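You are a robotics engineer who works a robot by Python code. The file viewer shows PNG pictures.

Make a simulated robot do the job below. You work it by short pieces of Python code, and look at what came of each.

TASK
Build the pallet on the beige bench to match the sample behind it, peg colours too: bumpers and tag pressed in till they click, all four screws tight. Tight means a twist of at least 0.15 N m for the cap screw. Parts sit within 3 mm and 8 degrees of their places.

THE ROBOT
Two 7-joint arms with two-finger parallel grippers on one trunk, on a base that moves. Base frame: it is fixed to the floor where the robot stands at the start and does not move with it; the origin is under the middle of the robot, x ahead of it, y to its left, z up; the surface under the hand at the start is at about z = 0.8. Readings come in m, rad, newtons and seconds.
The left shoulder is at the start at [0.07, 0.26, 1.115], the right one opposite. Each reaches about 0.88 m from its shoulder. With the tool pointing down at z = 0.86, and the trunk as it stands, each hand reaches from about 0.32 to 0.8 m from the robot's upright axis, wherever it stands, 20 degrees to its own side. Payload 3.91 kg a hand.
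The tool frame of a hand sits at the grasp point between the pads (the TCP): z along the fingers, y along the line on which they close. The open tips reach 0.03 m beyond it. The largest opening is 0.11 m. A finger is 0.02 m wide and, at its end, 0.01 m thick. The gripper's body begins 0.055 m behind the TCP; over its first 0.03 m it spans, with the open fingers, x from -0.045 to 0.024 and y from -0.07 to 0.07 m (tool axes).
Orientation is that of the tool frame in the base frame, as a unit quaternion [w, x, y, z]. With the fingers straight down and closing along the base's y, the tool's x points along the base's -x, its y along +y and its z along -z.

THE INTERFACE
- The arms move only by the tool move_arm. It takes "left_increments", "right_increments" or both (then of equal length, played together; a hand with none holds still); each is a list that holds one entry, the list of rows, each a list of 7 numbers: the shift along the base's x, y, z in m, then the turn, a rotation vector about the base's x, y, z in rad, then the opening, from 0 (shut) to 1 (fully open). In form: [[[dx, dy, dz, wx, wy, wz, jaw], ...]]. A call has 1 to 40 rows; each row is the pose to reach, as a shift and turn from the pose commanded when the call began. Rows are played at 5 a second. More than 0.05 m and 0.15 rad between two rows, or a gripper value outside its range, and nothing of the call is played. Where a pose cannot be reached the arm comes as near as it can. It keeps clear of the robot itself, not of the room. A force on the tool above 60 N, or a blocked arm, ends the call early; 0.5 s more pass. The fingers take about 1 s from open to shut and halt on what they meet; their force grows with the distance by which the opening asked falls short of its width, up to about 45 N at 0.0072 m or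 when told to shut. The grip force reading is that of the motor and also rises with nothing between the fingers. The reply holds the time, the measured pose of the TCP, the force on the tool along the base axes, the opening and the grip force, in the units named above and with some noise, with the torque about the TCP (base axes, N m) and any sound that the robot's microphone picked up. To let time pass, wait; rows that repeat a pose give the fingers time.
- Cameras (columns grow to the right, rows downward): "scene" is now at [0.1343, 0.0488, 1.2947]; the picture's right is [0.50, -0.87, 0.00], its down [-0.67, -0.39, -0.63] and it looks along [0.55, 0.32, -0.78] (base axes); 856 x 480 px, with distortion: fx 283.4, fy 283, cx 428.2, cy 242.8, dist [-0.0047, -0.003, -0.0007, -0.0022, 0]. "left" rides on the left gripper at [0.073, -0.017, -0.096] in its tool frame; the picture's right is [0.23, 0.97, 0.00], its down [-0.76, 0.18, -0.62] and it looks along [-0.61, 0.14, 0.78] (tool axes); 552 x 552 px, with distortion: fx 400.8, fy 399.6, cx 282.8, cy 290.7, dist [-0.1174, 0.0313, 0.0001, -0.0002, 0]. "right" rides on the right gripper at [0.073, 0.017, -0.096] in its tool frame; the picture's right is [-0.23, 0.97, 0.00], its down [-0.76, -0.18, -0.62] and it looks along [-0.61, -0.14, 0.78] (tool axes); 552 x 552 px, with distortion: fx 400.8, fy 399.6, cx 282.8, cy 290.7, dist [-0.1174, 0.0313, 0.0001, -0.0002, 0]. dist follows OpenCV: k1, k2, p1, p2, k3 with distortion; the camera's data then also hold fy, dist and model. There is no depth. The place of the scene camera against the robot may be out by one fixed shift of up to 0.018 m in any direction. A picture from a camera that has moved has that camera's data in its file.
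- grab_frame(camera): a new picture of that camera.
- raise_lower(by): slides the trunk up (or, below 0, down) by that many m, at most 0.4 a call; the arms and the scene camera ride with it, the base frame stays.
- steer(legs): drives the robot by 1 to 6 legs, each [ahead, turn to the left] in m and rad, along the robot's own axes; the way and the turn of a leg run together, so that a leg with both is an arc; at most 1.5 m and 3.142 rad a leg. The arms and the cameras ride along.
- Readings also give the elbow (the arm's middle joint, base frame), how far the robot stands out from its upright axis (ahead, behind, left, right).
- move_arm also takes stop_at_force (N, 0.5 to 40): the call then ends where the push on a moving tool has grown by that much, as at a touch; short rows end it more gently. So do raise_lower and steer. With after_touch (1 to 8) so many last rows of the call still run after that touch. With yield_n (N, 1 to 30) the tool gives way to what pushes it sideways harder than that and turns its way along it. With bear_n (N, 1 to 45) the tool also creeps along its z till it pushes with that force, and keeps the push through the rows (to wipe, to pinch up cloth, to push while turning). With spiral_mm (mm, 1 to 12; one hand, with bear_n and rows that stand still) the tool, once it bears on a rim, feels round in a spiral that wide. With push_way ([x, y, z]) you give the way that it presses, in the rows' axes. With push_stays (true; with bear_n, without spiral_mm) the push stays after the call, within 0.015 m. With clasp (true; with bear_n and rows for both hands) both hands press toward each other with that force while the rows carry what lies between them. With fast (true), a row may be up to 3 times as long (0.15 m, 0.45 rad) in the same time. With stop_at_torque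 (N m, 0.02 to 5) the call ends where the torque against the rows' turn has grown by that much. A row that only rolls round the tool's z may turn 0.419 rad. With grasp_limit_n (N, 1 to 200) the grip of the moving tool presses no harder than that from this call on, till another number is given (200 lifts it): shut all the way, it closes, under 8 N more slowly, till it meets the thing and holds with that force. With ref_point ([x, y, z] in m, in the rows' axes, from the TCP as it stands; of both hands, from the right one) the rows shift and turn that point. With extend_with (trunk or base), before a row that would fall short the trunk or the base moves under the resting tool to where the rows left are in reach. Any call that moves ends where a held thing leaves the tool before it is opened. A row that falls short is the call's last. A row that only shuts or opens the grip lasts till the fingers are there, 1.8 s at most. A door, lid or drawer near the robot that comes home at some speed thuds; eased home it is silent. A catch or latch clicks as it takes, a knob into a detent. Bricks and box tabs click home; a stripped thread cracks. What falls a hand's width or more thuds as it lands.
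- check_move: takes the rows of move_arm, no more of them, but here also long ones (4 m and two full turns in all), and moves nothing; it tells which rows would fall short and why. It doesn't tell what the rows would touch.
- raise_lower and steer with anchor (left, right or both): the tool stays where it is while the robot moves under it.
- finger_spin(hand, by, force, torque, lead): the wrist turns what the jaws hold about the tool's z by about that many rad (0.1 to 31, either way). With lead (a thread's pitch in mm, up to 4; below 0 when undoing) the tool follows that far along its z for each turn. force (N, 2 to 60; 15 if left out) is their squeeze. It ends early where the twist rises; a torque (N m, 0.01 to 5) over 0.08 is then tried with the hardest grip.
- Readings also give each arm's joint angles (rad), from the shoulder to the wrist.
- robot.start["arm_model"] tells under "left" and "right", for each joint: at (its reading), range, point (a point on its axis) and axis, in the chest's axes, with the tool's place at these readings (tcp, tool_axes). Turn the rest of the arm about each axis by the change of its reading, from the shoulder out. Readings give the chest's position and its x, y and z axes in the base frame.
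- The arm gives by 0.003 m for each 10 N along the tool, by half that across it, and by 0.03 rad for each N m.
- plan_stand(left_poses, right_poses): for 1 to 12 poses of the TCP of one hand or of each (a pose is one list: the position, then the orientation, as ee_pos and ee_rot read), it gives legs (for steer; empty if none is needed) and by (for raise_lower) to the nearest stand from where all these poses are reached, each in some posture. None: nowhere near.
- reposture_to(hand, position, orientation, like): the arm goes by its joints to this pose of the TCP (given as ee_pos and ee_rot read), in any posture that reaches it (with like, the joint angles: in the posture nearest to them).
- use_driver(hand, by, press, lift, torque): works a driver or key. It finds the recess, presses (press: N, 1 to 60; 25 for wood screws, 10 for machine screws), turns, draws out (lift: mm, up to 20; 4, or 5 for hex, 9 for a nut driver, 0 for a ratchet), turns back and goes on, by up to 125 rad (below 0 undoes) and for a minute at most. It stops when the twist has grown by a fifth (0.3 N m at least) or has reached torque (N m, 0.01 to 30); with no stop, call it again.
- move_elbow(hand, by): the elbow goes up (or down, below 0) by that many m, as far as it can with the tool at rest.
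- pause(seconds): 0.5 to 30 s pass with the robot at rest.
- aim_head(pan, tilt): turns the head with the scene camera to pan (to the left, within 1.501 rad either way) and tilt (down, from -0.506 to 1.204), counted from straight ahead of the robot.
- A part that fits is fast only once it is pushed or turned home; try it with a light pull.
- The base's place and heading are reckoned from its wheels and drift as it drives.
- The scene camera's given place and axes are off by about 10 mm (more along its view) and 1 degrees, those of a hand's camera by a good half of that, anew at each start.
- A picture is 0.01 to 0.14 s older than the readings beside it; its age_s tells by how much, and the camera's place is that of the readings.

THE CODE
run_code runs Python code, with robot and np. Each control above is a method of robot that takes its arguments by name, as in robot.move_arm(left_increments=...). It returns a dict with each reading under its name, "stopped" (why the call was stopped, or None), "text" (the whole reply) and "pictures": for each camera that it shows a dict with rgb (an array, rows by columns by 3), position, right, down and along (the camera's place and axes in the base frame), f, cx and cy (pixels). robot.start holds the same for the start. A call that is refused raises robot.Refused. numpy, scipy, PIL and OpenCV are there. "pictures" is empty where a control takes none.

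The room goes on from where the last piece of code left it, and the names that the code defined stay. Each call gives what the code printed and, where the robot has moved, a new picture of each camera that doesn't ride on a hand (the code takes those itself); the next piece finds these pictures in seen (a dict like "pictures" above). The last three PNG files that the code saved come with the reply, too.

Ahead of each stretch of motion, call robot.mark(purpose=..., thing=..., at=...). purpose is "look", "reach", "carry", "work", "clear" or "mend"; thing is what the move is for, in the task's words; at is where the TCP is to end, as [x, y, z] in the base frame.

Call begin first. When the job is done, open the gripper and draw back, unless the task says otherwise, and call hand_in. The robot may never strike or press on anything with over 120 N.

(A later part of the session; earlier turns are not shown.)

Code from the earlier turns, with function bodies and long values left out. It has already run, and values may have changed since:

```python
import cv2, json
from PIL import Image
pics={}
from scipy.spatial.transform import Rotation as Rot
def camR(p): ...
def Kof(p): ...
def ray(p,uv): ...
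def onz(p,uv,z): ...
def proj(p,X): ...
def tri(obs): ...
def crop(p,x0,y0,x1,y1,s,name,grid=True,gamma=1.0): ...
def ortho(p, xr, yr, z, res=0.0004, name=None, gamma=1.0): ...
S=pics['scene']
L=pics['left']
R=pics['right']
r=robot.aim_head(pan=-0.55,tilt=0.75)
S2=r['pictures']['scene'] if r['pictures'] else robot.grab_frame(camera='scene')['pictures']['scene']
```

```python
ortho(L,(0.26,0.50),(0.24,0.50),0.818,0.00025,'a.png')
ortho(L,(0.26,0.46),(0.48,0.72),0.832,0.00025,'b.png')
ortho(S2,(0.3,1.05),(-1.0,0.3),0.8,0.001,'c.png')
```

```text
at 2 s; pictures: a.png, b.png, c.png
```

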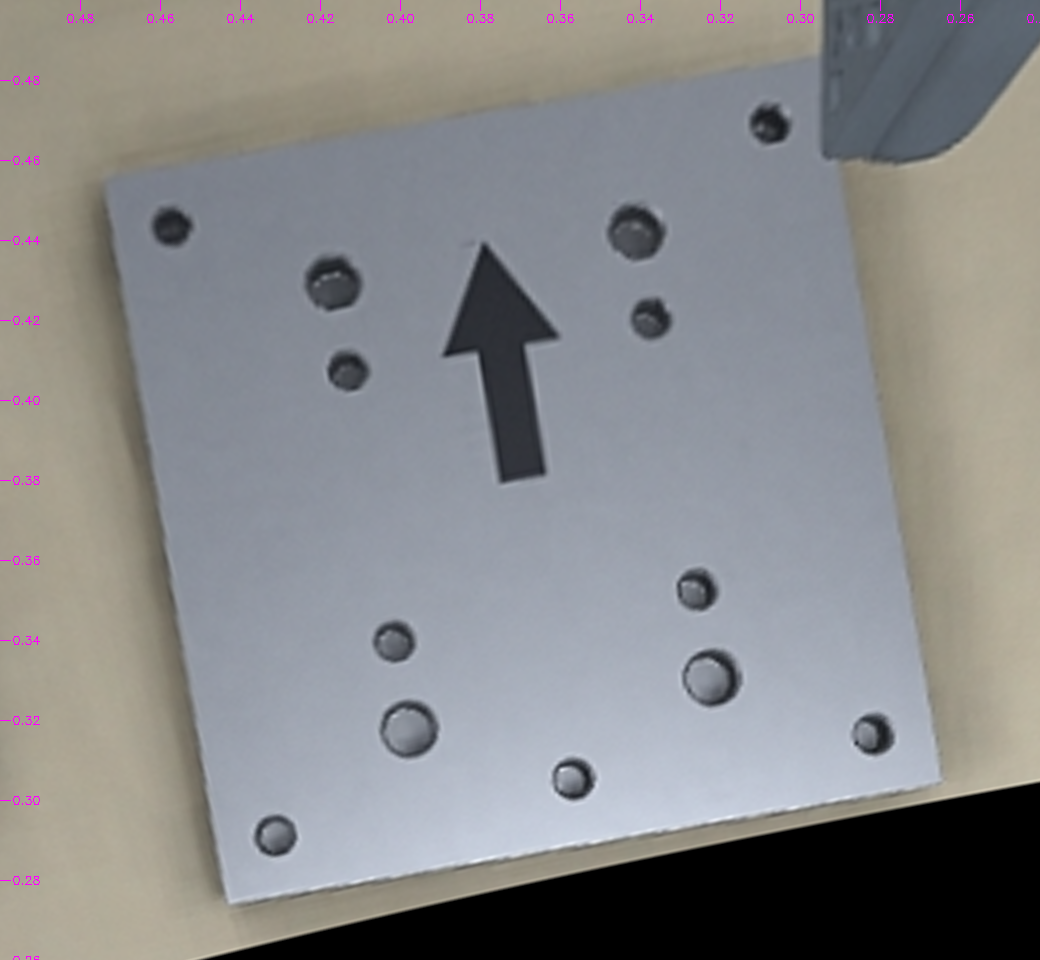

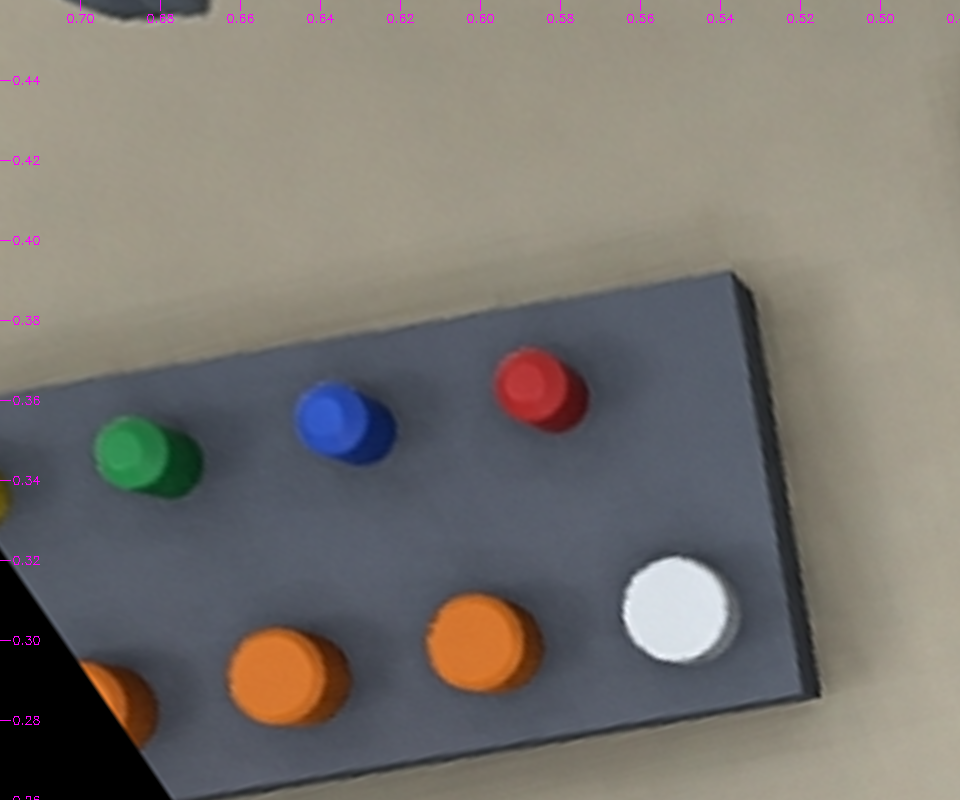

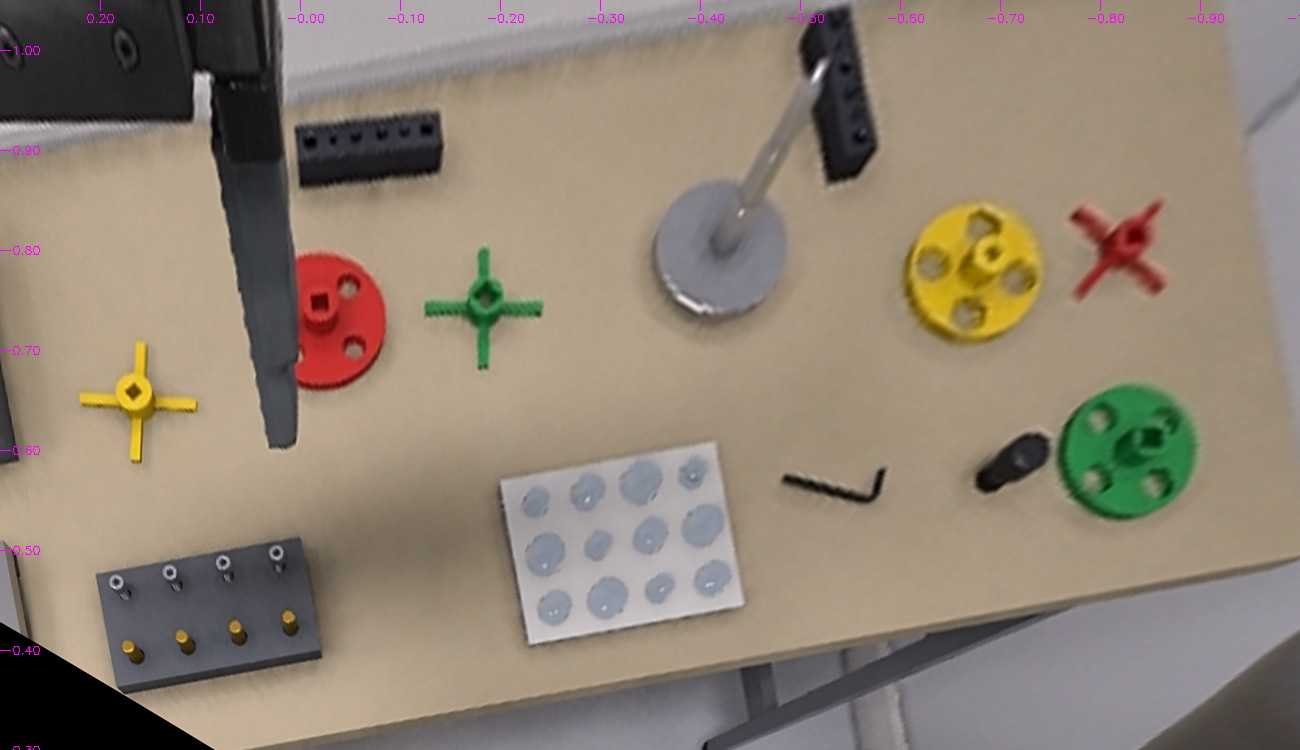

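```python
ST={'last':r}
def upd(r):
    if 'left_ee_pos' in r: ST['last']=r
    return r
def q2R(q): return Rot.from_quat([q[1],q[2],q[3],q[0]])
def R2q(Rr):
    q=Rr.as_quat(); return [q[3],q[0],q[1],q[2]]
DOWN=q2R([0,0,1,0])
def Ryaw(a,tilt=0.0): return Rot.from_rotvec([0,0,a])*Rot.from_rotvec([0,-tilt,0])*DOWN
def pose(h):
    r=ST['last']; return np.array(r[h+'_ee_pos'],float),q2R(r[h+'_ee_rot'])
def brief(r,h='left'):
    Rr=q2R(r[h+'_ee_rot']); rv=(Rr*DOWN.inv()).as_euler('zyx',degrees=True)
    extra=[l for l in r['text'].split('\n') if not any(l.startswith(k) for k in ('time','left_','right_','trunk travel','robot x','stands out','chest','head pan'))]
    print(h,'t',r['time'],'pos',r[h+'_ee_pos'],'ypr',np.round(rv,2),'F',r[h+'_contact_force'],'T',r[h+'_torque'],'gap',r[h+'_finger_gap'],'gf',r[h+'_finger_force'],'| stopped:',r['stopped'],extra if extra else '')
def smooth_path(pts,rad=0.03):
    pts=[np.array(p,float) for p in pts]; out=[pts[0]]
    for i in range(1,len(pts)-1):
        a,b,c=pts[i-1],pts[i],pts[i+1]
        la,lc=np.linalg.norm(b-a),np.linalg.norm(c-b)
        if la<1e-6 or lc<1e-6: continue
        rr=rad[i-1] if hasattr(rad,'__len__') else rad
        p0=b+(a-b)/la*min(rr,la*(0.5 if i>1 else 0.9)); p2=b+(c-b)/lc*min(rr,lc*(0.5 if i<len(pts)-2 else 0.9))
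        for t in np.linspace(0,1,20): out.append((1-t)**2*p0+2*t*(1-t)*b+t*t*p2)
    out.append(pts[-1]); return np.array(out)
def mkrows(h,wps,Rt=None,jaw=None,v=0.036,rad=0.03,n=None,rot_span=(0,1),jaw_span=(0,0.6),hold=0):
    p0,R0=pose(h)
    P=smooth_path([p0]+list(wps),rad); s=np.r_[0,np.cumsum(np.linalg.norm(np.diff(P,axis=0),axis=1))]
    rv=(Rt*R0.inv()).as_rotvec() if Rt is not None else np.zeros(3)
    j0=JAW[h]; j1=j0 if jaw is None else jaw
    nn=n or max(2,int(np.ceil(1.3*s[-1]/v))+1,int(np.ceil(1.35*np.linalg.norm(rv)/0.12/(rot_span[1]-rot_span[0]))))
    rows=[]
    for i in range(1,nn+1):
        t=i/nn; a=0.25
        e=(t*t/(2*a) if t<a else (t-a/2 if t<1-a else 1-a-(1-t)**2/(2*a)))/(1-a)
        p=np.array([np.interp(e*s[-1],s,P[:,k]) for k in range(3)])
        fr=np.clip((e-rot_span[0])/(rot_span[1]-rot_span[0]),0,1); fj=np.clip((t-jaw_span[0])/(jaw_span[1]-jaw_span[0]),0,1)
        rows.append([*map(float,p-p0),*map(float,rv*fr),float(j0+(j1-j0)*fj)])
    rows+= [rows[-1]]*hold
    return rows
JAW={'left':1.0,'right':1.0}
def play(h,rows,quiet=False,**kw):
    r=upd(robot.move_arm(**{h+'_increments':[rows]},**kw)); JAW[h]=rows[-1][6]
    if not quiet: brief(r,h)
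    return r
def go(h,wps,Rt=None,jaw=None,kw={},**k): return play(h,mkrows(h,wps,Rt,jaw,**k),**kw)
VIEWS=[]
def snap(c,tag=''):
    p=dict(robot.grab_frame(camera=c)['pictures'][c]); p['cam']=c; p['tag']=tag
    if c!='scene':
        p['tcp'],p['Rt']=pose(c); p['gap']=ST['last'][c+'_finger_gap']
    p['id']=len(VIEWS); VIEWS.append(p); return p
for c,p in (('scene',S),('left',L),('right',R),('scene',S2)):
    p['cam']=c;p['id']=len(VIEWS);p['tag']='start';VIEWS.append(p)
    if c!='scene': p['tcp']=np.array(robot.start[c+'_ee_pos']);p['Rt']=q2R(robot.start[c+'_ee_rot']);p['gap']=robot.start[c+'_finger_gap']
YAW=np.radians(9.7)
def chk(h,targets):
    p0,R0=pose(h); rows=[[*map(float,np.array(p)-p0),*map(float,(Rt*R0.inv()).as_rotvec()),0.5] for p,Rt in targets]
    print(robot.check_move(**{h+'_increments':[rows]})['text'])
chk('left',[(p,Ryaw(YAW)) for p in [(0.308,0.55,0.86),(0.275,0.745,0.86),(0.33,0.73,0.86),(0.305,0.357,0.85),(0.316,0.28,0.85),(0.47,0.307,0.85),(0.38,0.165,0.85),(0.41,0.01,0.85),(0.47,0.02,0.85)]])
print(robot.plan_stand(left_poses=[[0.88,-0.06,0.84]+R2q(Ryaw(np.radians(-85)))],right_poses=[[0.93,-0.53,0.84]+R2q(Ryaw(np.radians(-10)))])['text'])
print(robot.plan_stand(right_poses=[[0.88,-0.06,0.84]+R2q(Ryaw(np.radians(95))),[0.93,-0.53,0.84]+R2q(Ryaw(np.radians(-10)))])['text'])
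```

```text
left hand would fall short: row 4, 5, 6, 7, 8, 9 (row 4: joint 2, 4 at its end (1 is at the shoulder); short by 0.031 m and 0.0 rad; another posture of the arm reaches the last pose; with extend_with the robot looks for a place from which the rows are in reach)
legs: [[0.0, -0.675], [0.4802, 0.0], [0.0, 0.675]]
by: 0.0
legs: [[0.0, -0.244], [0.3092, 0.0], [0.0, 0.506]]
by: 0.0
at 2 s; pictures: scene
```

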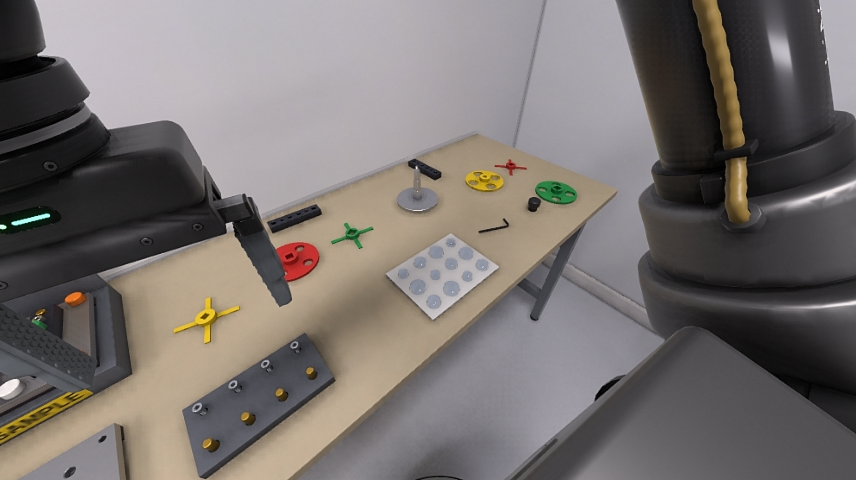

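```python
from scipy.optimize import least_squares
AM=robot.start['arm_model']
def fk(h,q,full=False):
    m=AM[h]; Rc=np.eye(3); t=np.zeros(3); pts=[]
    for i in range(7):
        a=np.array(m['axis'][i]); a=a/np.linalg.norm(a); p=np.array(m['point'][i])
        pts.append(Rc@p+t)
        Ri=Rot.from_rotvec(a*(q[i]-m['at'][i])).as_matrix()
        t=Rc@(p-Ri@p)+t; Rc=Rc@Ri
    out=(Rc@np.array(m['tcp'])+t, Rc@np.array(m['tool_axes']).T)
    return out+(np.array(pts),) if full else out
def ik(h,p,Rt,q0,chest=(0,0,1.1157),head=0.0,wm=0.02):
    m=AM[h]; lo,hi=np.array(m['range']).T; Rb=Rot.from_rotvec([0,0,head])
    pc=Rb.inv().apply(np.array(p)-np.array(chest)); Rc=(Rb.inv()*Rt).as_matrix()
    def f(q):
        a,b=fk(h,q); mar=np.minimum(q-lo,hi-q)
        return np.r_[(a-pc)*100,Rot.from_matrix(b@Rc.T).as_rotvec()*30,wm*(q-q0),0.5*np.maximum(0,0.35-mar)]
    s=least_squares(f,np.clip(q0,lo+1e-3,hi-1e-3),bounds=(lo,hi)); q=s.x
    a,b=fk(h,q); return q,np.linalg.norm(a-pc),np.minimum(q-lo,hi-q)
q0=np.array(AM['left']['at'])
T=[(0.308,0.55,0.86),(0.275,0.745,0.86),(0.305,0.357,0.85),(0.316,0.28,0.85),(0.316,0.28,0.92),(0.47,0.307,0.85),(0.38,0.165,0.85),(0.38,0.165,0.92),(0.41,0.01,0.85),(0.47,0.02,0.85)]
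for bx,dz in [(0,0),(0,0.1),(0,0.2),(0,0.3),(-0.1,0),(-0.1,0.1),(-0.15,0.0),(-0.15,0.1)]:
    print('base',bx,'dz',dz); q=q0.copy()
    for p in T:
        q,e,mar=ik('left',p,Ryaw(YAW),q,chest=(bx,0,1.1157+dz))
        print('  ',p,np.round(q,2),'err %.3f'%e,'minmar %.2f j%d'%(mar.min(),mar.argmin()+1))
```

```text
base 0 dz 0
   (0.308, 0.55, 0.86) [-0.1   1.94 -0.29  2.15 -1.05  0.1   2.31] err 0.000 minmar 0.36 j4
   (0.275, 0.745, 0.86) [-0.07  1.98 -0.67  1.51 -0.85  0.44  1.72] err 0.000 minmar 0.59 j2
   (0.305, 0.357, 0.85) [-0.76  2.57  0.03  2.51 -0.43 -0.17  3.  ] err 0.011 minmar 0.00 j2
   (0.316, 0.28, 0.85) [-0.83  2.57  0.17  2.51 -0.41 -0.18  3.  ] err 0.036 minmar 0.00 j7
   (0.316, 0.28, 0.92) [-0.55  2.57  0.15  2.51 -0.46  0.11  3.  ] err 0.045 minmar 0.00 j4
   (0.47, 0.307, 0.85) [-1.11  2.47  0.83  2.04 -1.02  0.12  3.  ] err 0.000 minmar 0.00 j7
   (0.38, 0.165, 0.85) [-1.15  2.57  0.86  2.17 -0.85  0.13  3.  ] err 0.071 minmar 0.00 j1
   (0.38, 0.165, 0.92) [-1.15  2.57  1.22  2.06 -1.25  0.39  3.  ] err 0.079 minmar 0.00 j1
   (0.41, 0.01, 0.85) [-1.15  2.57  0.96  2.17 -0.73  0.12  3.  ] err 0.149 minmar 0.00 j1
   (0.47, 0.02, 0.85) [-1.15  2.57  1.01  2.07 -0.8   0.17  3.  ] err 0.146 minmar 0.00 j1
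base 0 dz 0.1
   (0.308, 0.55, 0.86) [ 1.    1.55 -1.35  2.02 -1.26 -0.16  2.18] err 0.000 minmar 0.21 j5
   (0.275, 0.745, 0.86) [ 0.57  1.63 -1.04  1.34 -1.12  0.15  1.5 ] err 0.000 minmar 0.34 j5
   (0.305, 0.357, 0.85) [ 1.85  0.91 -2.57  2.42 -0.88 -0.42  3.  ] err 0.001 minmar 0.00 j7
   (0.316, 0.28, 0.85) [ 1.8   0.76 -2.57  2.38 -0.71 -0.41  3.  ] err 0.026 minmar 0.00 j7
   (0.316, 0.28, 0.92) [ 2.05  0.84 -2.57  2.47 -0.8  -0.21  3.  ] err 0.038 minmar 0.00 j7
   (0.47, 0.307, 0.85) [ 1.6   0.74 -2.01  1.9  -1.16 -0.11  2.87] err 0.000 minmar 0.13 j7
   (0.38, 0.165, 0.85) [ 1.2   0.59 -1.51  2.   -1.47 -0.26  3.  ] err 0.047 minmar 0.00 j5
   (0.38, 0.165, 0.92) [ 1.42  0.61 -1.55  2.04 -1.47 -0.03  3.  ] err 0.062 minmar 0.00 j5
   (0.41, 0.01, 0.85) [ 1.27  0.07 -1.57  1.48 -1.47 -0.2   3.  ] err 0.056 minmar 0.00 j5
   (0.47, 0.02, 0.85) [ 1.34  0.05 -1.6   1.39 -1.47 -0.16  3.  ] err 0.028 minmar 0.00 j5
base 0 dz 0.2
   (0.308, 0.55, 0.86) [ 0.22  1.38 -0.72  1.81 -1.12 -0.3   2.  ] err 0.000 minmar 0.35 j5
   (0.275, 0.745, 0.86) [ 0.22  1.43 -0.79  1.13 -1.    0.1   1.4 ] err 0.000 minmar 0.46 j5
   (0.305, 0.357, 0.85) [ 1.06  1.05 -1.78  2.17 -1.13 -0.57  2.76] err 0.000 minmar 0.24 j7
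   (0.316, 0.28, 0.85) [ 0.85  0.83 -1.45  2.16 -1.47 -0.62  3.  ] err 0.004 minmar 0.00 j5
   (0.316, 0.28, 0.92) [ 1.01  0.93 -1.45  2.3  -1.47 -0.44  3.  ] err 0.024 minmar 0.00 j7
   (0.47, 0.307, 0.85) [ 1.27  0.72 -1.84  1.68 -1.13 -0.27  2.67] err 0.000 minmar 0.33 j7
   (0.38, 0.165, 0.85) [ 0.96  0.5  -1.48  1.86 -1.47 -0.54  3.  ] err 0.017 minmar 0.00 j7
   (0.38, 0.165, 0.92) [ 1.12  0.56 -1.49  1.96 -1.47 -0.35  3.  ] err 0.039 minmar 0.00 j7
   (0.41, 0.01, 0.85) [ 1.02  0.05 -1.51  1.41 -1.47 -0.51  3.  ] err 0.023 minmar 0.00 j7
   (0.47, 0.02, 0.85) [ 1.15  0.04 -1.62  1.32 -1.4  -0.39  3.  ] err 0.000 minmar 0.00 j7
base 0 dz 0.3
   (0.308, 0.55, 0.86) [ 0.07  1.14 -0.6   1.52 -1.03 -0.41  1.72] err 0.000 minmar 0.44 j5
   (0.275, 0.745, 0.86) [ 0.33  1.15 -0.84  0.69 -0.97  0.08  1.12] err 0.000 minmar 0.50 j5
   (0.305, 0.357, 0.85) [ 0.41  0.94 -1.12  1.84 -1.12 -0.71  2.31] err 0.000 minmar 0.35 j5
   (0.316, 0.28, 0.85) [ 0.7   0.78 -1.52  1.86 -1.12 -0.73  2.63] err 0.000 minmar 0.35 j5
   (0.316, 0.28, 0.92) [ 1.04  0.79 -1.83  2.1  -1.17 -0.64  2.97] err 0.000 minmar 0.03 j7
   (0.47, 0.307, 0.85) [ 1.07  0.62 -1.84  1.39 -0.94 -0.3   2.47] err 0.000 minmar 0.52 j5
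   (0.38, 0.165, 0.85) [ 0.86  0.43 -1.61  1.62 -1.23 -0.65  2.82] err 0.000 minmar 0.18 j7
   (0.38, 0.165, 0.92) [ 0.91  0.47 -1.48  1.81 -1.47 -0.61  3.  ] err 0.007 minmar 0.00 j7
   (0.41, 0.01, 0.85) [ 0.85  0.02 -1.5   1.2  -1.31 -0.68  2.8 ] err 0.000 minmar 0.16 j5
   (0.47, 0.02, 0.85) [ 0.98 -0.02 -1.64  1.   -1.18 -0.46  2.69] err 0.000 minmar 0.29 j5
base -0.1 dz 0
   (0.308, 0.55, 0.86) [-0.63  2.11  0.11  1.88 -0.9   0.25  2.34] err 0.000 minmar 0.45 j2
   (0.275, 0.745, 0.86) [-0.66  2.06 -0.18  1.28 -0.78  0.6   1.83] err 0.000 minmar 0.50 j1
   (0.305, 0.357, 0.85) [-0.95  2.34  0.59  2.25 -0.93  0.04  2.98] err 0.000 minmar 0.02 j7
   (0.316, 0.28, 0.85) [-1.15  2.38  0.91  2.17 -1.07  0.09  3.  ] err 0.023 minmar 0.00 j7
   (0.316, 0.28, 0.92) [-1.15  2.33  1.23  2.17 -1.36  0.26  3.  ] err 0.026 minmar 0.00 j7
   (0.47, 0.307, 0.85) [-1.15  2.57  0.8   1.67 -0.97  0.29  2.8 ] err 0.014 minmar 0.00 j1
   (0.38, 0.165, 0.85) [-1.15  2.57  0.95  1.99 -0.95  0.2   3.  ] err 0.060 minmar 0.00 j7
   (0.38, 0.165, 0.92) [-1.15  2.57  1.2   1.94 -1.22  0.32  3.  ] err 0.050 minmar 0.00 j1
   (0.41, 0.01, 0.85) [-1.15  2.57  1.03  2.02 -0.8   0.18  3.  ] err 0.157 minmar 0.00 j1
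   (0.47, 0.02, 0.85) [-1.15  2.57  1.03  1.94 -0.81  0.18  3.  ] err 0.162 minmar 0.00 j1
base -0.1 dz 0.1
   (0.308, 0.55, 0.86) [-0.95  2.22  0.01  1.8  -0.5   0.16  2.41] err 0.000 minmar 0.20 j1
   (0.275, 0.745, 0.86) [-1.03  2.05 -0.12  1.22 -0.42  0.57  2.02] err 0.000 minmar 0.12 j1
   (0.305, 0.357, 0.85) [-1.15  2.51  0.33  2.13 -0.56 -0.14  2.94] err 0.000 minmar 0.00 j1
   (0.316, 0.28, 0.85) [-1.15  2.57  0.44  2.15 -0.57 -0.11  3.  ] err 0.029 minmar 0.00 j1
   (0.316, 0.28, 0.92) [-1.15  2.44  0.76  2.16 -0.92  0.02  3.  ] err 0.021 minmar 0.00 j7
   (0.47, 0.307, 0.85) [-1.15  2.57  0.51  1.77 -0.61  0.17  2.85] err 0.060 minmar 0.00 j1
   (0.38, 0.165, 0.85) [-1.15  2.57  0.66  2.07 -0.63  0.02  3.  ] err 0.097 minmar 0.00 j1
   (0.38, 0.165, 0.92) [-1.15  2.57  0.85  2.02 -0.84  0.14  3.  ] err 0.068 minmar 0.00 j1
   (0.41, 0.01, 0.85) [-1.15  2.57  0.8   2.09 -0.58  0.03  3.  ] err 0.196 minmar 0.00 j1
   (0.47, 0.02, 0.85) [-1.15  2.57  0.82  2.   -0.61  0.07  3.  ] err 0.204 minmar 0.00 j1
base -0.15 dz 0.0
   (0.308, 0.55, 0.86) [-0.78  2.22  0.2   1.72 -0.83  0.35  2.35] err 0.000 minmar 0.35 j2
   (0.275, 0.745, 0.86) [-0.87  2.2  -0.22  1.16 -0.49  0.76  2.04] err 0.000 minmar 0.28 j1
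   (0.305, 0.357, 0.85) [-1.02  2.38  0.66  2.06 -0.95  0.13  2.9 ] err 0.000 minmar 0.10 j7
   (0.316, 0.28, 0.85) [-1.15  2.49  0.89  2.03 -1.05  0.14  3.  ] err 0.009 minmar 0.00 j7
   (0.316, 0.28, 0.92) [-1.15  2.42  1.19  2.03 -1.34  0.25  3.  ] err 0.008 minmar 0.00 j1
   (0.47, 0.307, 0.85) [-1.15  2.57  0.79  1.57 -0.93  0.32  2.72] err 0.037 minmar 0.00 j1
   (0.38, 0.165, 0.85) [-1.15  2.57  0.96  1.92 -0.95  0.2   3.  ] err 0.066 minmar 0.00 j2
   (0.38, 0.165, 0.92) [-1.15  2.57  1.18  1.88 -1.19  0.29  3.  ] err 0.051 minmar 0.00 j2
   (0.41, 0.01, 0.85) [-1.15  2.57  1.04  1.96 -0.81  0.18  3.  ] err 0.166 minmar 0.00 j1
   (0.47, 0.02, 0.85) [-1.15  2.57  1.03  1.88 -0.8   0.18  3.  ] err 0.177 minmar 0.00 j1
base -0.15 dz 0.1
   (0.308, 0.55, 0.86) [-1.06  2.28  0.14  1.64 -0.52  0.26  2.42] err 0.000 minmar 0.09 j1
   (0.275, 0.745, 0.86) [-1.15  2.16 -0.12  1.12 -0.28  0.65  2.17] err 0.008 minmar 0.00 j1
   (0.305, 0.357, 0.85) [-1.15  2.57  0.34  1.97 -0.53  0.    2.91] err 0.004 minmar 0.00 j1
   (0.316, 0.28, 0.85) [-1.15  2.57  0.51  2.04 -0.63 -0.01  3.  ] err 0.038 minmar 0.00 j1
   (0.316, 0.28, 0.92) [-1.15  2.54  0.75  2.01 -0.9   0.1   3.  ] err 0.010 minmar 0.00 j7
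   (0.47, 0.307, 0.85) [-1.15  2.57  0.53  1.68 -0.6   0.22  2.8 ] err 0.083 minmar 0.00 j1
   (0.38, 0.165, 0.85) [-1.15  2.57  0.7   1.99 -0.66  0.06  3.  ] err 0.109 minmar 0.00 j1
   (0.38, 0.165, 0.92) [-1.15  2.57  0.87  1.94 -0.85  0.16  3.  ] err 0.076 minmar 0.00 j1
   (0.41, 0.01, 0.85) [-1.15  2.57  0.82  2.02 -0.6   0.07  3.  ] err 0.207 minmar 0.00 j1
   (0.47, 0.02, 0.85) [-1.15  2.57  0.83  1.93 -0.61  0.09  3.  ] err 0.219 minmar 0.00 j2
at 2 s; pictures: none, as the robot has not moved
```

```python
T=[(0.308,0.55,0.86),(0.275,0.745,0.86),(0.305,0.357,0.85),(0.316,0.28,0.85),(0.316,0.28,0.90),(0.47,0.307,0.85),(0.365,0.33,0.87),(0.365,0.33,0.91),(0.38,0.165,0.85),(0.38,0.165,0.90),(0.41,0.01,0.85),(0.47,0.02,0.85)]
for dz,yw in [(0.2,-30),(0.25,9.7),(0.25,-15),(0.25,-35),(0.25,-80),(0.28,9.7),(0.28,-15)]:
    print('dz',dz,'yaw',yw); q=np.array([0.5,1.3,-1.0,1.8,-1.1,-0.3,2.0])
    for p in T:
        q,e,mar=ik('left',p,Ryaw(np.radians(yw)),q,chest=(0,0,1.1157+dz))
        print('  ',p,np.round(q,2),'err %.3f'%e,'minmar %.2f j%d'%(mar.min(),mar.argmin()+1),np.round(fk('left',q,True)[2][3]+[0,0,1.1157+dz],2))
```

```text
1.41 -1.08 -0.12  2.5 ] err 0.000 minmar 0.38 j2 [0.44 0.22 1.23]
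dz 0.25 yaw 9.7
   (0.308, 0.55, 0.86) [ 0.39  1.32 -1.05  1.69 -0.95 -0.3   1.94] err 0.000 minmar 0.51 j5 [0.13 0.62 1.26]
   (0.275, 0.745, 0.86) [ 0.44  1.34 -1.14  1.   -0.87  0.16  1.4 ] err 0.000 minmar 0.59 j5 [0.13 0.62 1.27]
   (0.305, 0.357, 0.85) [ 0.75  1.02 -1.5   2.02 -1.12 -0.64  2.57] err 0.000 minmar 0.35 j5 [0.22 0.57 1.2 ]
   (0.316, 0.28, 0.85) [ 0.93  0.79 -1.73  2.03 -1.17 -0.67  2.88] err 0.000 minmar 0.12 j7 [0.3  0.51 1.19]
   (0.316, 0.28, 0.9) [ 0.85  0.83 -1.45  2.16 -1.47 -0.62  3.  ] err 0.004 minmar 0.00 j5 [0.28 0.52 1.18]
   (0.47, 0.307, 0.85) [ 1.09  0.69 -1.69  1.53 -1.12 -0.35  2.53] err 0.000 minmar 0.35 j5 [0.34 0.48 1.22]
   (0.365, 0.33, 0.87) [ 1.04  0.89 -1.73  1.94 -1.13 -0.51  2.7 ] err 0.000 minmar 0.30 j7 [0.29 0.54 1.23]
   (0.365, 0.33, 0.91) [ 1.22  0.91 -1.86  2.06 -1.15 -0.45  2.83] err 0.000 minmar 0.18 j7 [0.31 0.54 1.27]
   (0.38, 0.165, 0.85) [ 0.91  0.45 -1.53  1.77 -1.42 -0.63  3.  ] err 0.000 minmar 0.00 j7 [0.35 0.4  1.15]
   (0.38, 0.165, 0.9) [ 0.96  0.5  -1.48  1.86 -1.47 -0.54  3.  ] err 0.017 minmar 0.00 j7 [0.36 0.41 1.17]
   (0.41, 0.01, 0.85) [ 0.93  0.03 -1.49  1.36 -1.47 -0.64  3.  ] err 0.000 minmar 0.00 j5 [0.37 0.24 1.14]
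   (0.47, 0.02, 0.85) [ 1.06  0.01 -1.63  1.17 -1.3  -0.44  2.85] err 0.000 minmar 0.15 j7 [0.4  0.23 1.18]
dz 0.25 yaw -15
   (0.308, 0.55, 0.86) [ 0.42  1.33 -1.08  1.7  -0.94 -0.3   1.51] err 0.000 minmar 0.52 j5 [0.13 0.62 1.26]
   (0.275, 0.745, 0.86) [ 0.46  1.34 -1.17  1.   -0.86  0.17  0.98] err 0.000 minmar 0.60 j5 [0.13 0.62 1.27]
   (0.305, 0.357, 0.85) [ 0.75  1.02 -1.5   2.02 -1.12 -0.64  2.14] err 0.000 minmar 0.35 j5 [0.22 0.57 1.2 ]
   (0.316, 0.28, 0.85) [ 0.99  0.78 -1.83  2.04 -1.12 -0.65  2.46] err 0.000 minmar 0.35 j5 [0.31 0.5  1.2 ]
   (0.316, 0.28, 0.9) [ 1.23  0.76 -2.03  2.19 -1.12 -0.59  2.66] err 0.000 minmar 0.32 j4 [0.34 0.5  1.26]
   (0.47, 0.307, 0.85) [ 1.26  0.65 -2.01  1.56 -0.94 -0.24  2.2 ] err 0.000 minmar 0.53 j5 [0.37 0.47 1.26]
   (0.365, 0.33, 0.87) [ 1.24  0.85 -2.05  1.96 -0.95 -0.46  2.32] err 0.000 minmar 0.51 j3 [0.32 0.52 1.27]
   (0.365, 0.33, 0.91) [ 1.33  0.87 -2.04  2.06 -1.04 -0.43  2.42] err 0.000 minmar 0.43 j5 [0.32 0.53 1.29]
   (0.38, 0.165, 0.85) [ 1.16  0.4  -1.94  1.81 -1.13 -0.5   2.68] err 0.000 minmar 0.32 j7 [0.39 0.38 1.21]
   (0.38, 0.165, 0.9) [ 1.3   0.39 -2.    1.96 -1.16 -0.43  2.84] err 0.000 minmar 0.16 j7 [0.41 0.38 1.26]
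   (0.41, 0.01, 0.85) [ 1.16 -0.01 -1.91  1.44 -1.18 -0.36  2.75] err 0.000 minmar 0.25 j7 [0.41 0.23 1.21]
   (0.47, 0.02, 0.85) [ 1.21 -0.02 -1.94  1.24 -1.12 -0.23  2.58] err 0.000 minmar 0.35 j5 [0.42 0.22 1.22]
dz 0.25 yaw -35
   (0.308, 0.55, 0.86) [ 0.44  1.33 -1.11  1.7  -0.93 -0.29  1.17] err 0.000 minmar 0.53 j5 [0.13 0.62 1.27]
   (0.275, 0.745, 0.86) [ 0.48  1.35 -1.2   1.   -0.85  0.18  0.64] err 0.000 minmar 0.61 j5 [0.13 0.62 1.27]
   (0.305, 0.357, 0.85) [ 0.75  1.02 -1.5   2.02 -1.12 -0.64  1.79] err 0.000 minmar 0.35 j5 [0.22 0.57 1.2 ]
   (0.316, 0.28, 0.85) [ 0.99  0.78 -1.83  2.04 -1.12 -0.65  2.11] err 0.000 minmar 0.35 j5 [0.31 0.5  1.2 ]
   (0.316, 0.28, 0.9) [ 1.24  0.76 -2.03  2.19 -1.12 -0.59  2.32] err 0.000 minmar 0.32 j4 [0.34 0.5  1.26]
   (0.47, 0.307, 0.85) [ 1.26  0.65 -2.01  1.56 -0.94 -0.24  1.85] err 0.000 minmar 0.53 j5 [0.37 0.47 1.26]
   (0.365, 0.33, 0.87) [ 1.24  0.85 -2.06  1.96 -0.94 -0.46  1.98] err 0.000 minmar 0.51 j3 [0.32 0.52 1.27]
   (0.365, 0.33, 0.91) [ 1.34  0.87 -2.05  2.06 -1.04 -0.43  2.07] err 0.000 minmar 0.43 j5 [0.32 0.53 1.29]
   (0.38, 0.165, 0.85) [ 1.19  0.39 -1.99  1.82 -1.09 -0.48  2.35] err 0.000 minmar 0.38 j5 [0.4  0.38 1.22]
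   (0.38, 0.165, 0.9) [ 1.33  0.38 -2.05  1.96 -1.12 -0.42  2.5 ] err 0.000 minmar 0.35 j5 [0.42 0.37 1.27]
   (0.41, 0.01, 0.85) [ 1.22 -0.04 -2.02  1.45 -1.1  -0.3   2.46] err 0.000 minmar 0.36 j2 [0.42 0.22 1.22]
   (0.47, 0.02, 0.85) [ 1.25 -0.04 -2.03  1.26 -1.05 -0.17  2.29] err 0.000 minmar 0.36 j2 [0.42 0.22 1.24]
dz 0.25 yaw -80
   (0.308, 0.55, 0.86) [ 0.48  1.33 -1.17  1.7  -0.92 -0.29  0.39] err 0.000 minmar 0.55 j5 [0.13 0.62 1.27]
   (0.275, 0.745, 0.86) [ 0.51  1.35 -1.26  1.01 -0.84  0.19 -0.13] err 0.000 minmar 0.63 j5 [0.13 0.62 1.27]
   (0.305, 0.357, 0.85) [ 0.75  1.02 -1.5   2.02 -1.12 -0.64  1.  ] err 0.000 minmar 0.35 j5 [0.22 0.57 1.2 ]
   (0.316, 0.28, 0.85) [ 0.99  0.78 -1.83  2.04 -1.12 -0.65  1.33] err 0.000 minmar 0.35 j5 [0.31 0.5  1.2 ]
   (0.316, 0.28, 0.9) [ 1.24  0.76 -2.03  2.19 -1.12 -0.59  1.53] err 0.000 minmar 0.32 j4 [0.34 0.5  1.26]
   (0.47, 0.307, 0.85) [ 1.26  0.65 -2.01  1.56 -0.94 -0.24  1.07] err 0.000 minmar 0.53 j5 [0.37 0.47 1.26]
   (0.365, 0.33, 0.87) [ 1.24  0.85 -2.06  1.96 -0.94 -0.46  1.19] err 0.000 minmar 0.51 j3 [0.32 0.52 1.27]
   (0.365, 0.33, 0.91) [ 1.34  0.87 -2.05  2.06 -1.04 -0.43  1.28] err 0.000 minmar 0.43 j5 [0.32 0.53 1.29]
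   (0.38, 0.165, 0.85) [ 1.19  0.39 -1.99  1.82 -1.09 -0.48  1.56] err 0.000 minmar 0.38 j5 [0.4  0.38 1.22]
   (0.38, 0.165, 0.9) [ 1.33  0.38 -2.05  1.96 -1.12 -0.42  1.72] err 0.000 minmar 0.35 j5 [0.42 0.37 1.27]
   (0.41, 0.01, 0.85) [ 1.22 -0.04 -2.02  1.45 -1.1  -0.3   1.68] err 0.000 minmar 0.36 j2 [0.42 0.22 1.22]
   (0.47, 0.02, 0.85) [ 1.25 -0.04 -2.03  1.26 -1.05 -0.17  1.5 ] err 0.000 minmar 0.36 j2 [0.42 0.22 1.24]
dz 0.28 yaw 9.7
   (0.308, 0.55, 0.86) [ 0.37  1.27 -1.07  1.61 -0.9  -0.31  1.88] err 0.000 minmar 0.57 j5 [0.13 0.61 1.27]
   (0.275, 0.745, 0.86) [ 0.46  1.26 -1.19  0.88 -0.83  0.2   1.37] err 0.000 minmar 0.63 j5 [0.14 0.61 1.27]
   (0.305, 0.357, 0.85) [ 0.55  0.98 -1.28  1.91 -1.12 -0.68  2.43] err 0.000 minmar 0.35 j5 [0.2  0.56 1.2 ]
   (0.316, 0.28, 0.85) [ 0.79  0.79 -1.6   1.93 -1.15 -0.71  2.74] err 0.000 minmar 0.27 j7 [0.27 0.51 1.19]
   (0.316, 0.28, 0.9) [ 1.04  0.79 -1.83  2.1  -1.17 -0.64  2.97] err 0.000 minmar 0.03 j7 [0.31 0.51 1.24]
   (0.47, 0.307, 0.85) [ 1.1   0.65 -1.82  1.45 -0.99 -0.31  2.5 ] err 0.000 minmar 0.47 j5 [0.35 0.46 1.24]
   (0.365, 0.33, 0.87) [ 1.06  0.86 -1.85  1.86 -0.99 -0.5   2.64] err 0.000 minmar 0.36 j7 [0.3  0.53 1.26]
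   (0.365, 0.33, 0.91) [ 1.08  0.9  -1.76  1.97 -1.14 -0.49  2.73] err 0.000 minmar 0.27 j7 [0.3  0.54 1.27]
   (0.38, 0.165, 0.85) [ 0.93  0.44 -1.66  1.69 -1.25 -0.62  2.92] err 0.000 minmar 0.08 j7 [0.35 0.39 1.18]
   (0.38, 0.165, 0.9) [ 0.91  0.47 -1.48  1.81 -1.47 -0.61  3.  ] err 0.007 minmar 0.00 j7 [0.35 0.4  1.18]
   (0.41, 0.01, 0.85) [ 0.9   0.02 -1.54  1.27 -1.35 -0.64  2.91] err 0.000 minmar 0.10 j7 [0.37 0.24 1.16]
   (0.47, 0.02, 0.85) [ 1.   -0.   -1.62  1.07 -1.24 -0.47  2.74] err 0.000 minmar 0.23 j5 [0.39 0.23 1.19]
dz 0.28 yaw -15
   (0.308, 0.55, 0.86) [ 0.4   1.27 -1.11  1.61 -0.88 -0.3   1.46] err 0.000 minmar 0.58 j5 [0.14 0.61 1.27]
   (0.275, 0.745, 0.86) [ 0.48  1.27 -1.24  0.88 -0.82  0.21  0.95] err 0.000 minmar 0.65 j5 [0.14 0.61 1.28]
   (0.305, 0.357, 0.85) [ 0.55  0.98 -1.28  1.91 -1.12 -0.68  2.  ] err 0.000 minmar 0.35 j5 [0.2  0.56 1.2 ]
   (0.316, 0.28, 0.85) [ 0.83  0.78 -1.66  1.93 -1.12 -0.69  2.32] err 0.000 minmar 0.35 j5 [0.28 0.5  1.2 ]
   (0.316, 0.28, 0.9) [ 1.1   0.77 -1.92  2.1  -1.12 -0.63  2.55] err 0.000 minmar 0.35 j5 [0.32 0.5  1.25]
   (0.47, 0.307, 0.85) [ 1.14  0.64 -1.9   1.46 -0.95 -0.28  2.1 ] err 0.000 minmar 0.52 j5 [0.36 0.46 1.25]
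   (0.365, 0.33, 0.87) [ 1.11  0.84 -1.94  1.86 -0.94 -0.49  2.23] err 0.000 minmar 0.53 j5 [0.31 0.52 1.26]
   (0.365, 0.33, 0.91) [ 1.19  0.88 -1.93  1.98 -1.04 -0.47  2.33] err 0.000 minmar 0.43 j5 [0.31 0.53 1.29]
   (0.38, 0.165, 0.85) [ 1.07  0.4  -1.9   1.72 -1.1  -0.53  2.57] err 0.000 minmar 0.37 j5 [0.38 0.38 1.21]
   (0.38, 0.165, 0.9) [ 1.21  0.4  -1.96  1.87 -1.15 -0.47  2.75] err 0.000 minmar 0.26 j7 [0.4  0.38 1.26]
   (0.41, 0.01, 0.85) [ 1.1  -0.02 -1.92  1.34 -1.13 -0.38  2.67] err 0.000 minmar 0.33 j7 [0.4  0.22 1.22]
   (0.47, 0.02, 0.85) [ 1.14 -0.04 -1.94  1.13 -1.08 -0.25  2.5 ] err 0.000 minmar 0.36 j2 [0.41 0.22 1.23]
at 2 s; pictures: none, as the robot has not moved
```

```python
robot.mark(purpose='reach',thing='tag',at=[0.308,0.55,0.86])
r=upd(robot.raise_lower(by=0.26,anchor='left')); print(r['text'])
r=upd(robot.aim_head(pan=0.7,tilt=1.05))
YB=np.radians(-20)
chk('left',[(p,Ryaw(YB)) for p in [(0.308,0.55,0.86),(0.305,0.357,0.85),(0.30,0.6,0.9),(0.316,0.28,0.9),(0.316,0.28,0.85),(0.275,0.745,0.86),(0.47,0.307,0.85),(0.38,0.165,0.85),(0.41,0.01,0.85),(0.47,0.02,0.85)]])
p=snap('left'); 
```

```text
time: 6.1
left_ee_pos: [0.3349, 0.4306, 1.1404]
left_ee_rot: [0.0, 0.0, 1.0, 0.001]
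left_contact_force: [0.2, 0.4, 0.2]
left_torque: [0.0, 0.0, 0.04]
left_finger_gap: 0.1101
left_finger_force: 0.1
left_joint angles: [-0.539, 2.143, 0.218, 2.393, -0.956, 0.063, 2.632]
left_elbow: [0.2037, 0.5781, 1.5377]
right_ee_pos: [0.3133, 0.0456, 1.4124]
right_ee_rot: [0.0, -0.001, 1.0, 0.0]
right_contact_force: [-0.8, -0.1, 0.6]
right_torque: [-0.06, -0.02, 0.0]
right_finger_gap: 0.1099
right_finger_force: 0.0
right_joint angles: [2.489, -0.045, -1.508, 1.834, -1.246, 0.874, -2.649]
right_elbow: [0.296, -0.2115, 1.6749]
trunk travel left (down, up): [-0.885, 0.055]
robot x, y, heading: [0.0004, 0.001, 0.001]
stands out: [0.387, 0.284, 0.658, 0.323]
chest position: [-0.001, 0.0, 1.375]
chest axes: [[1.0, 0.0, 0.0], [0.0, 1.0, -0.0003], [0.0, 0.0003, 1.0]]
head pan, tilt: [-0.552, 0.75]
left hand would fall short: row 1, 2, 3, 4, 5, 6, 7, 8, 9, 10 (row 1: joint 1 at its end (1 is at the shoulder); short by 0.088 m and 0.105 rad; another posture of the arm reaches the last pose; with extend_with the robot looks for a place from which the rows are in reach)
at 8 s; pictures: scene
```

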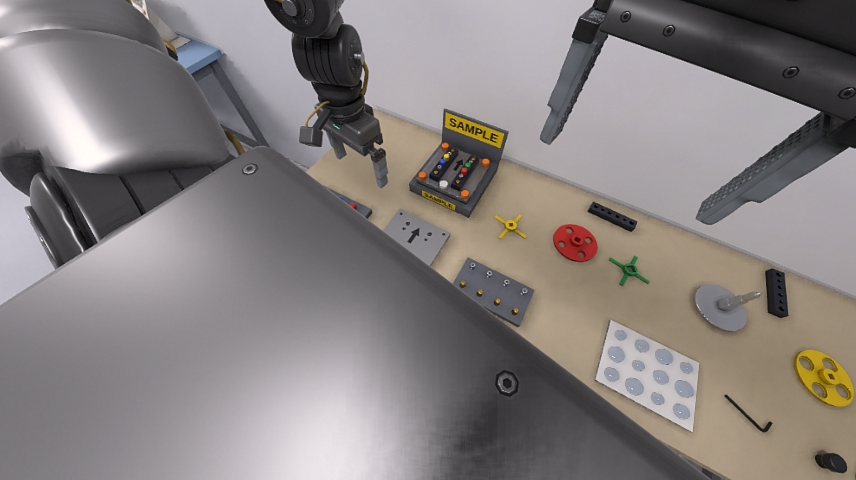

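```python
CH=np.array([0,0,1.375])
qa=np.array(ST['last']['left_joint angles'])
pt=(0.32,0.51,1.0)
qb,e,mar=ik('left',pt,Ryaw(YB),np.array([1.0,1.3,-1.6,2.1,-1.0,-0.2,1.8]),chest=CH)
print(np.round(qb,2),e,np.round(mar,2))
for t in np.linspace(0,1,9):
    a,b,pts=fk('left',qa+(qb-qa)*t,True); print(np.round(a+CH,3),np.round(b[:,2],2),np.round(pts[3]+CH,2))
```

```text
[ 1.73  1.43 -2.22  2.07 -1.13 -0.21  1.81] 1.4046456011147124e-06 [1.23 1.13 0.35 0.44 0.34 1.8  1.19]
[0.335 0.43  1.142] [-0. -0. -1.] [0.2  0.57 1.54]
[0.319 0.488 1.144] [ 0.05  0.03 -1.  ] [0.14 0.6  1.54]
[0.297 0.524 1.13 ] [ 0.08  0.02 -1.  ] [0.09 0.61 1.51]
[0.279 0.537 1.103] [ 0.09 -0.02 -1.  ] [0.06 0.63 1.47]
[0.271 0.533 1.069] [ 0.09 -0.07 -0.99] [0.05 0.64 1.43]
[0.274 0.518 1.037] [ 0.07 -0.11 -0.99] [0.06 0.64 1.39]
[0.286 0.504 1.013] [ 0.05 -0.12 -0.99] [0.08 0.64 1.37]
[0.302 0.498 1.   ] [ 0.02 -0.09 -1.  ] [0.12 0.64 1.36]
[0.32 0.51 1.  ] [ 0. -0. -1.] [0.15 0.63 1.37]
at 8 s; pictures: none, as the robot has not moved
```

```python
r=upd(robot.reposture_to(hand='left',position=list(pt),orientation=R2q(Ryaw(YB)),like=[float(x) for x in qb])); brief(r); print(r['left_joint angles'],r['chest position'])
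chk('left',[(p,Ryaw(YB)) for p in [(0.308,0.55,0.86),(0.305,0.357,0.85),(0.30,0.6,0.9),(0.316,0.28,0.9),(0.316,0.28,0.85),(0.275,0.745,0.86),(0.47,0.307,0.85),(0.38,0.165,0.85),(0.41,0.01,0.85),(0.47,0.02,0.85)]])
L2=snap('left'); crop(L2,0,0,552,552,2,'l.png')
```

```text
left t 12.8 pos [0.3209, 0.5096, 0.9988] ypr [-20.04   0.27  -0.19] F [-0.8, -0.1, -0.2] T [0.02, 0.0, 0.03] gap 0.1101 gf 0.0 | stopped: None 
[1.634, 1.436, -2.103, 2.068, -1.15, -0.206, 1.805] [0.0001, 0.0, 1.3751]
every row is in reach
at 13 s; pictures: scene, l.png
```

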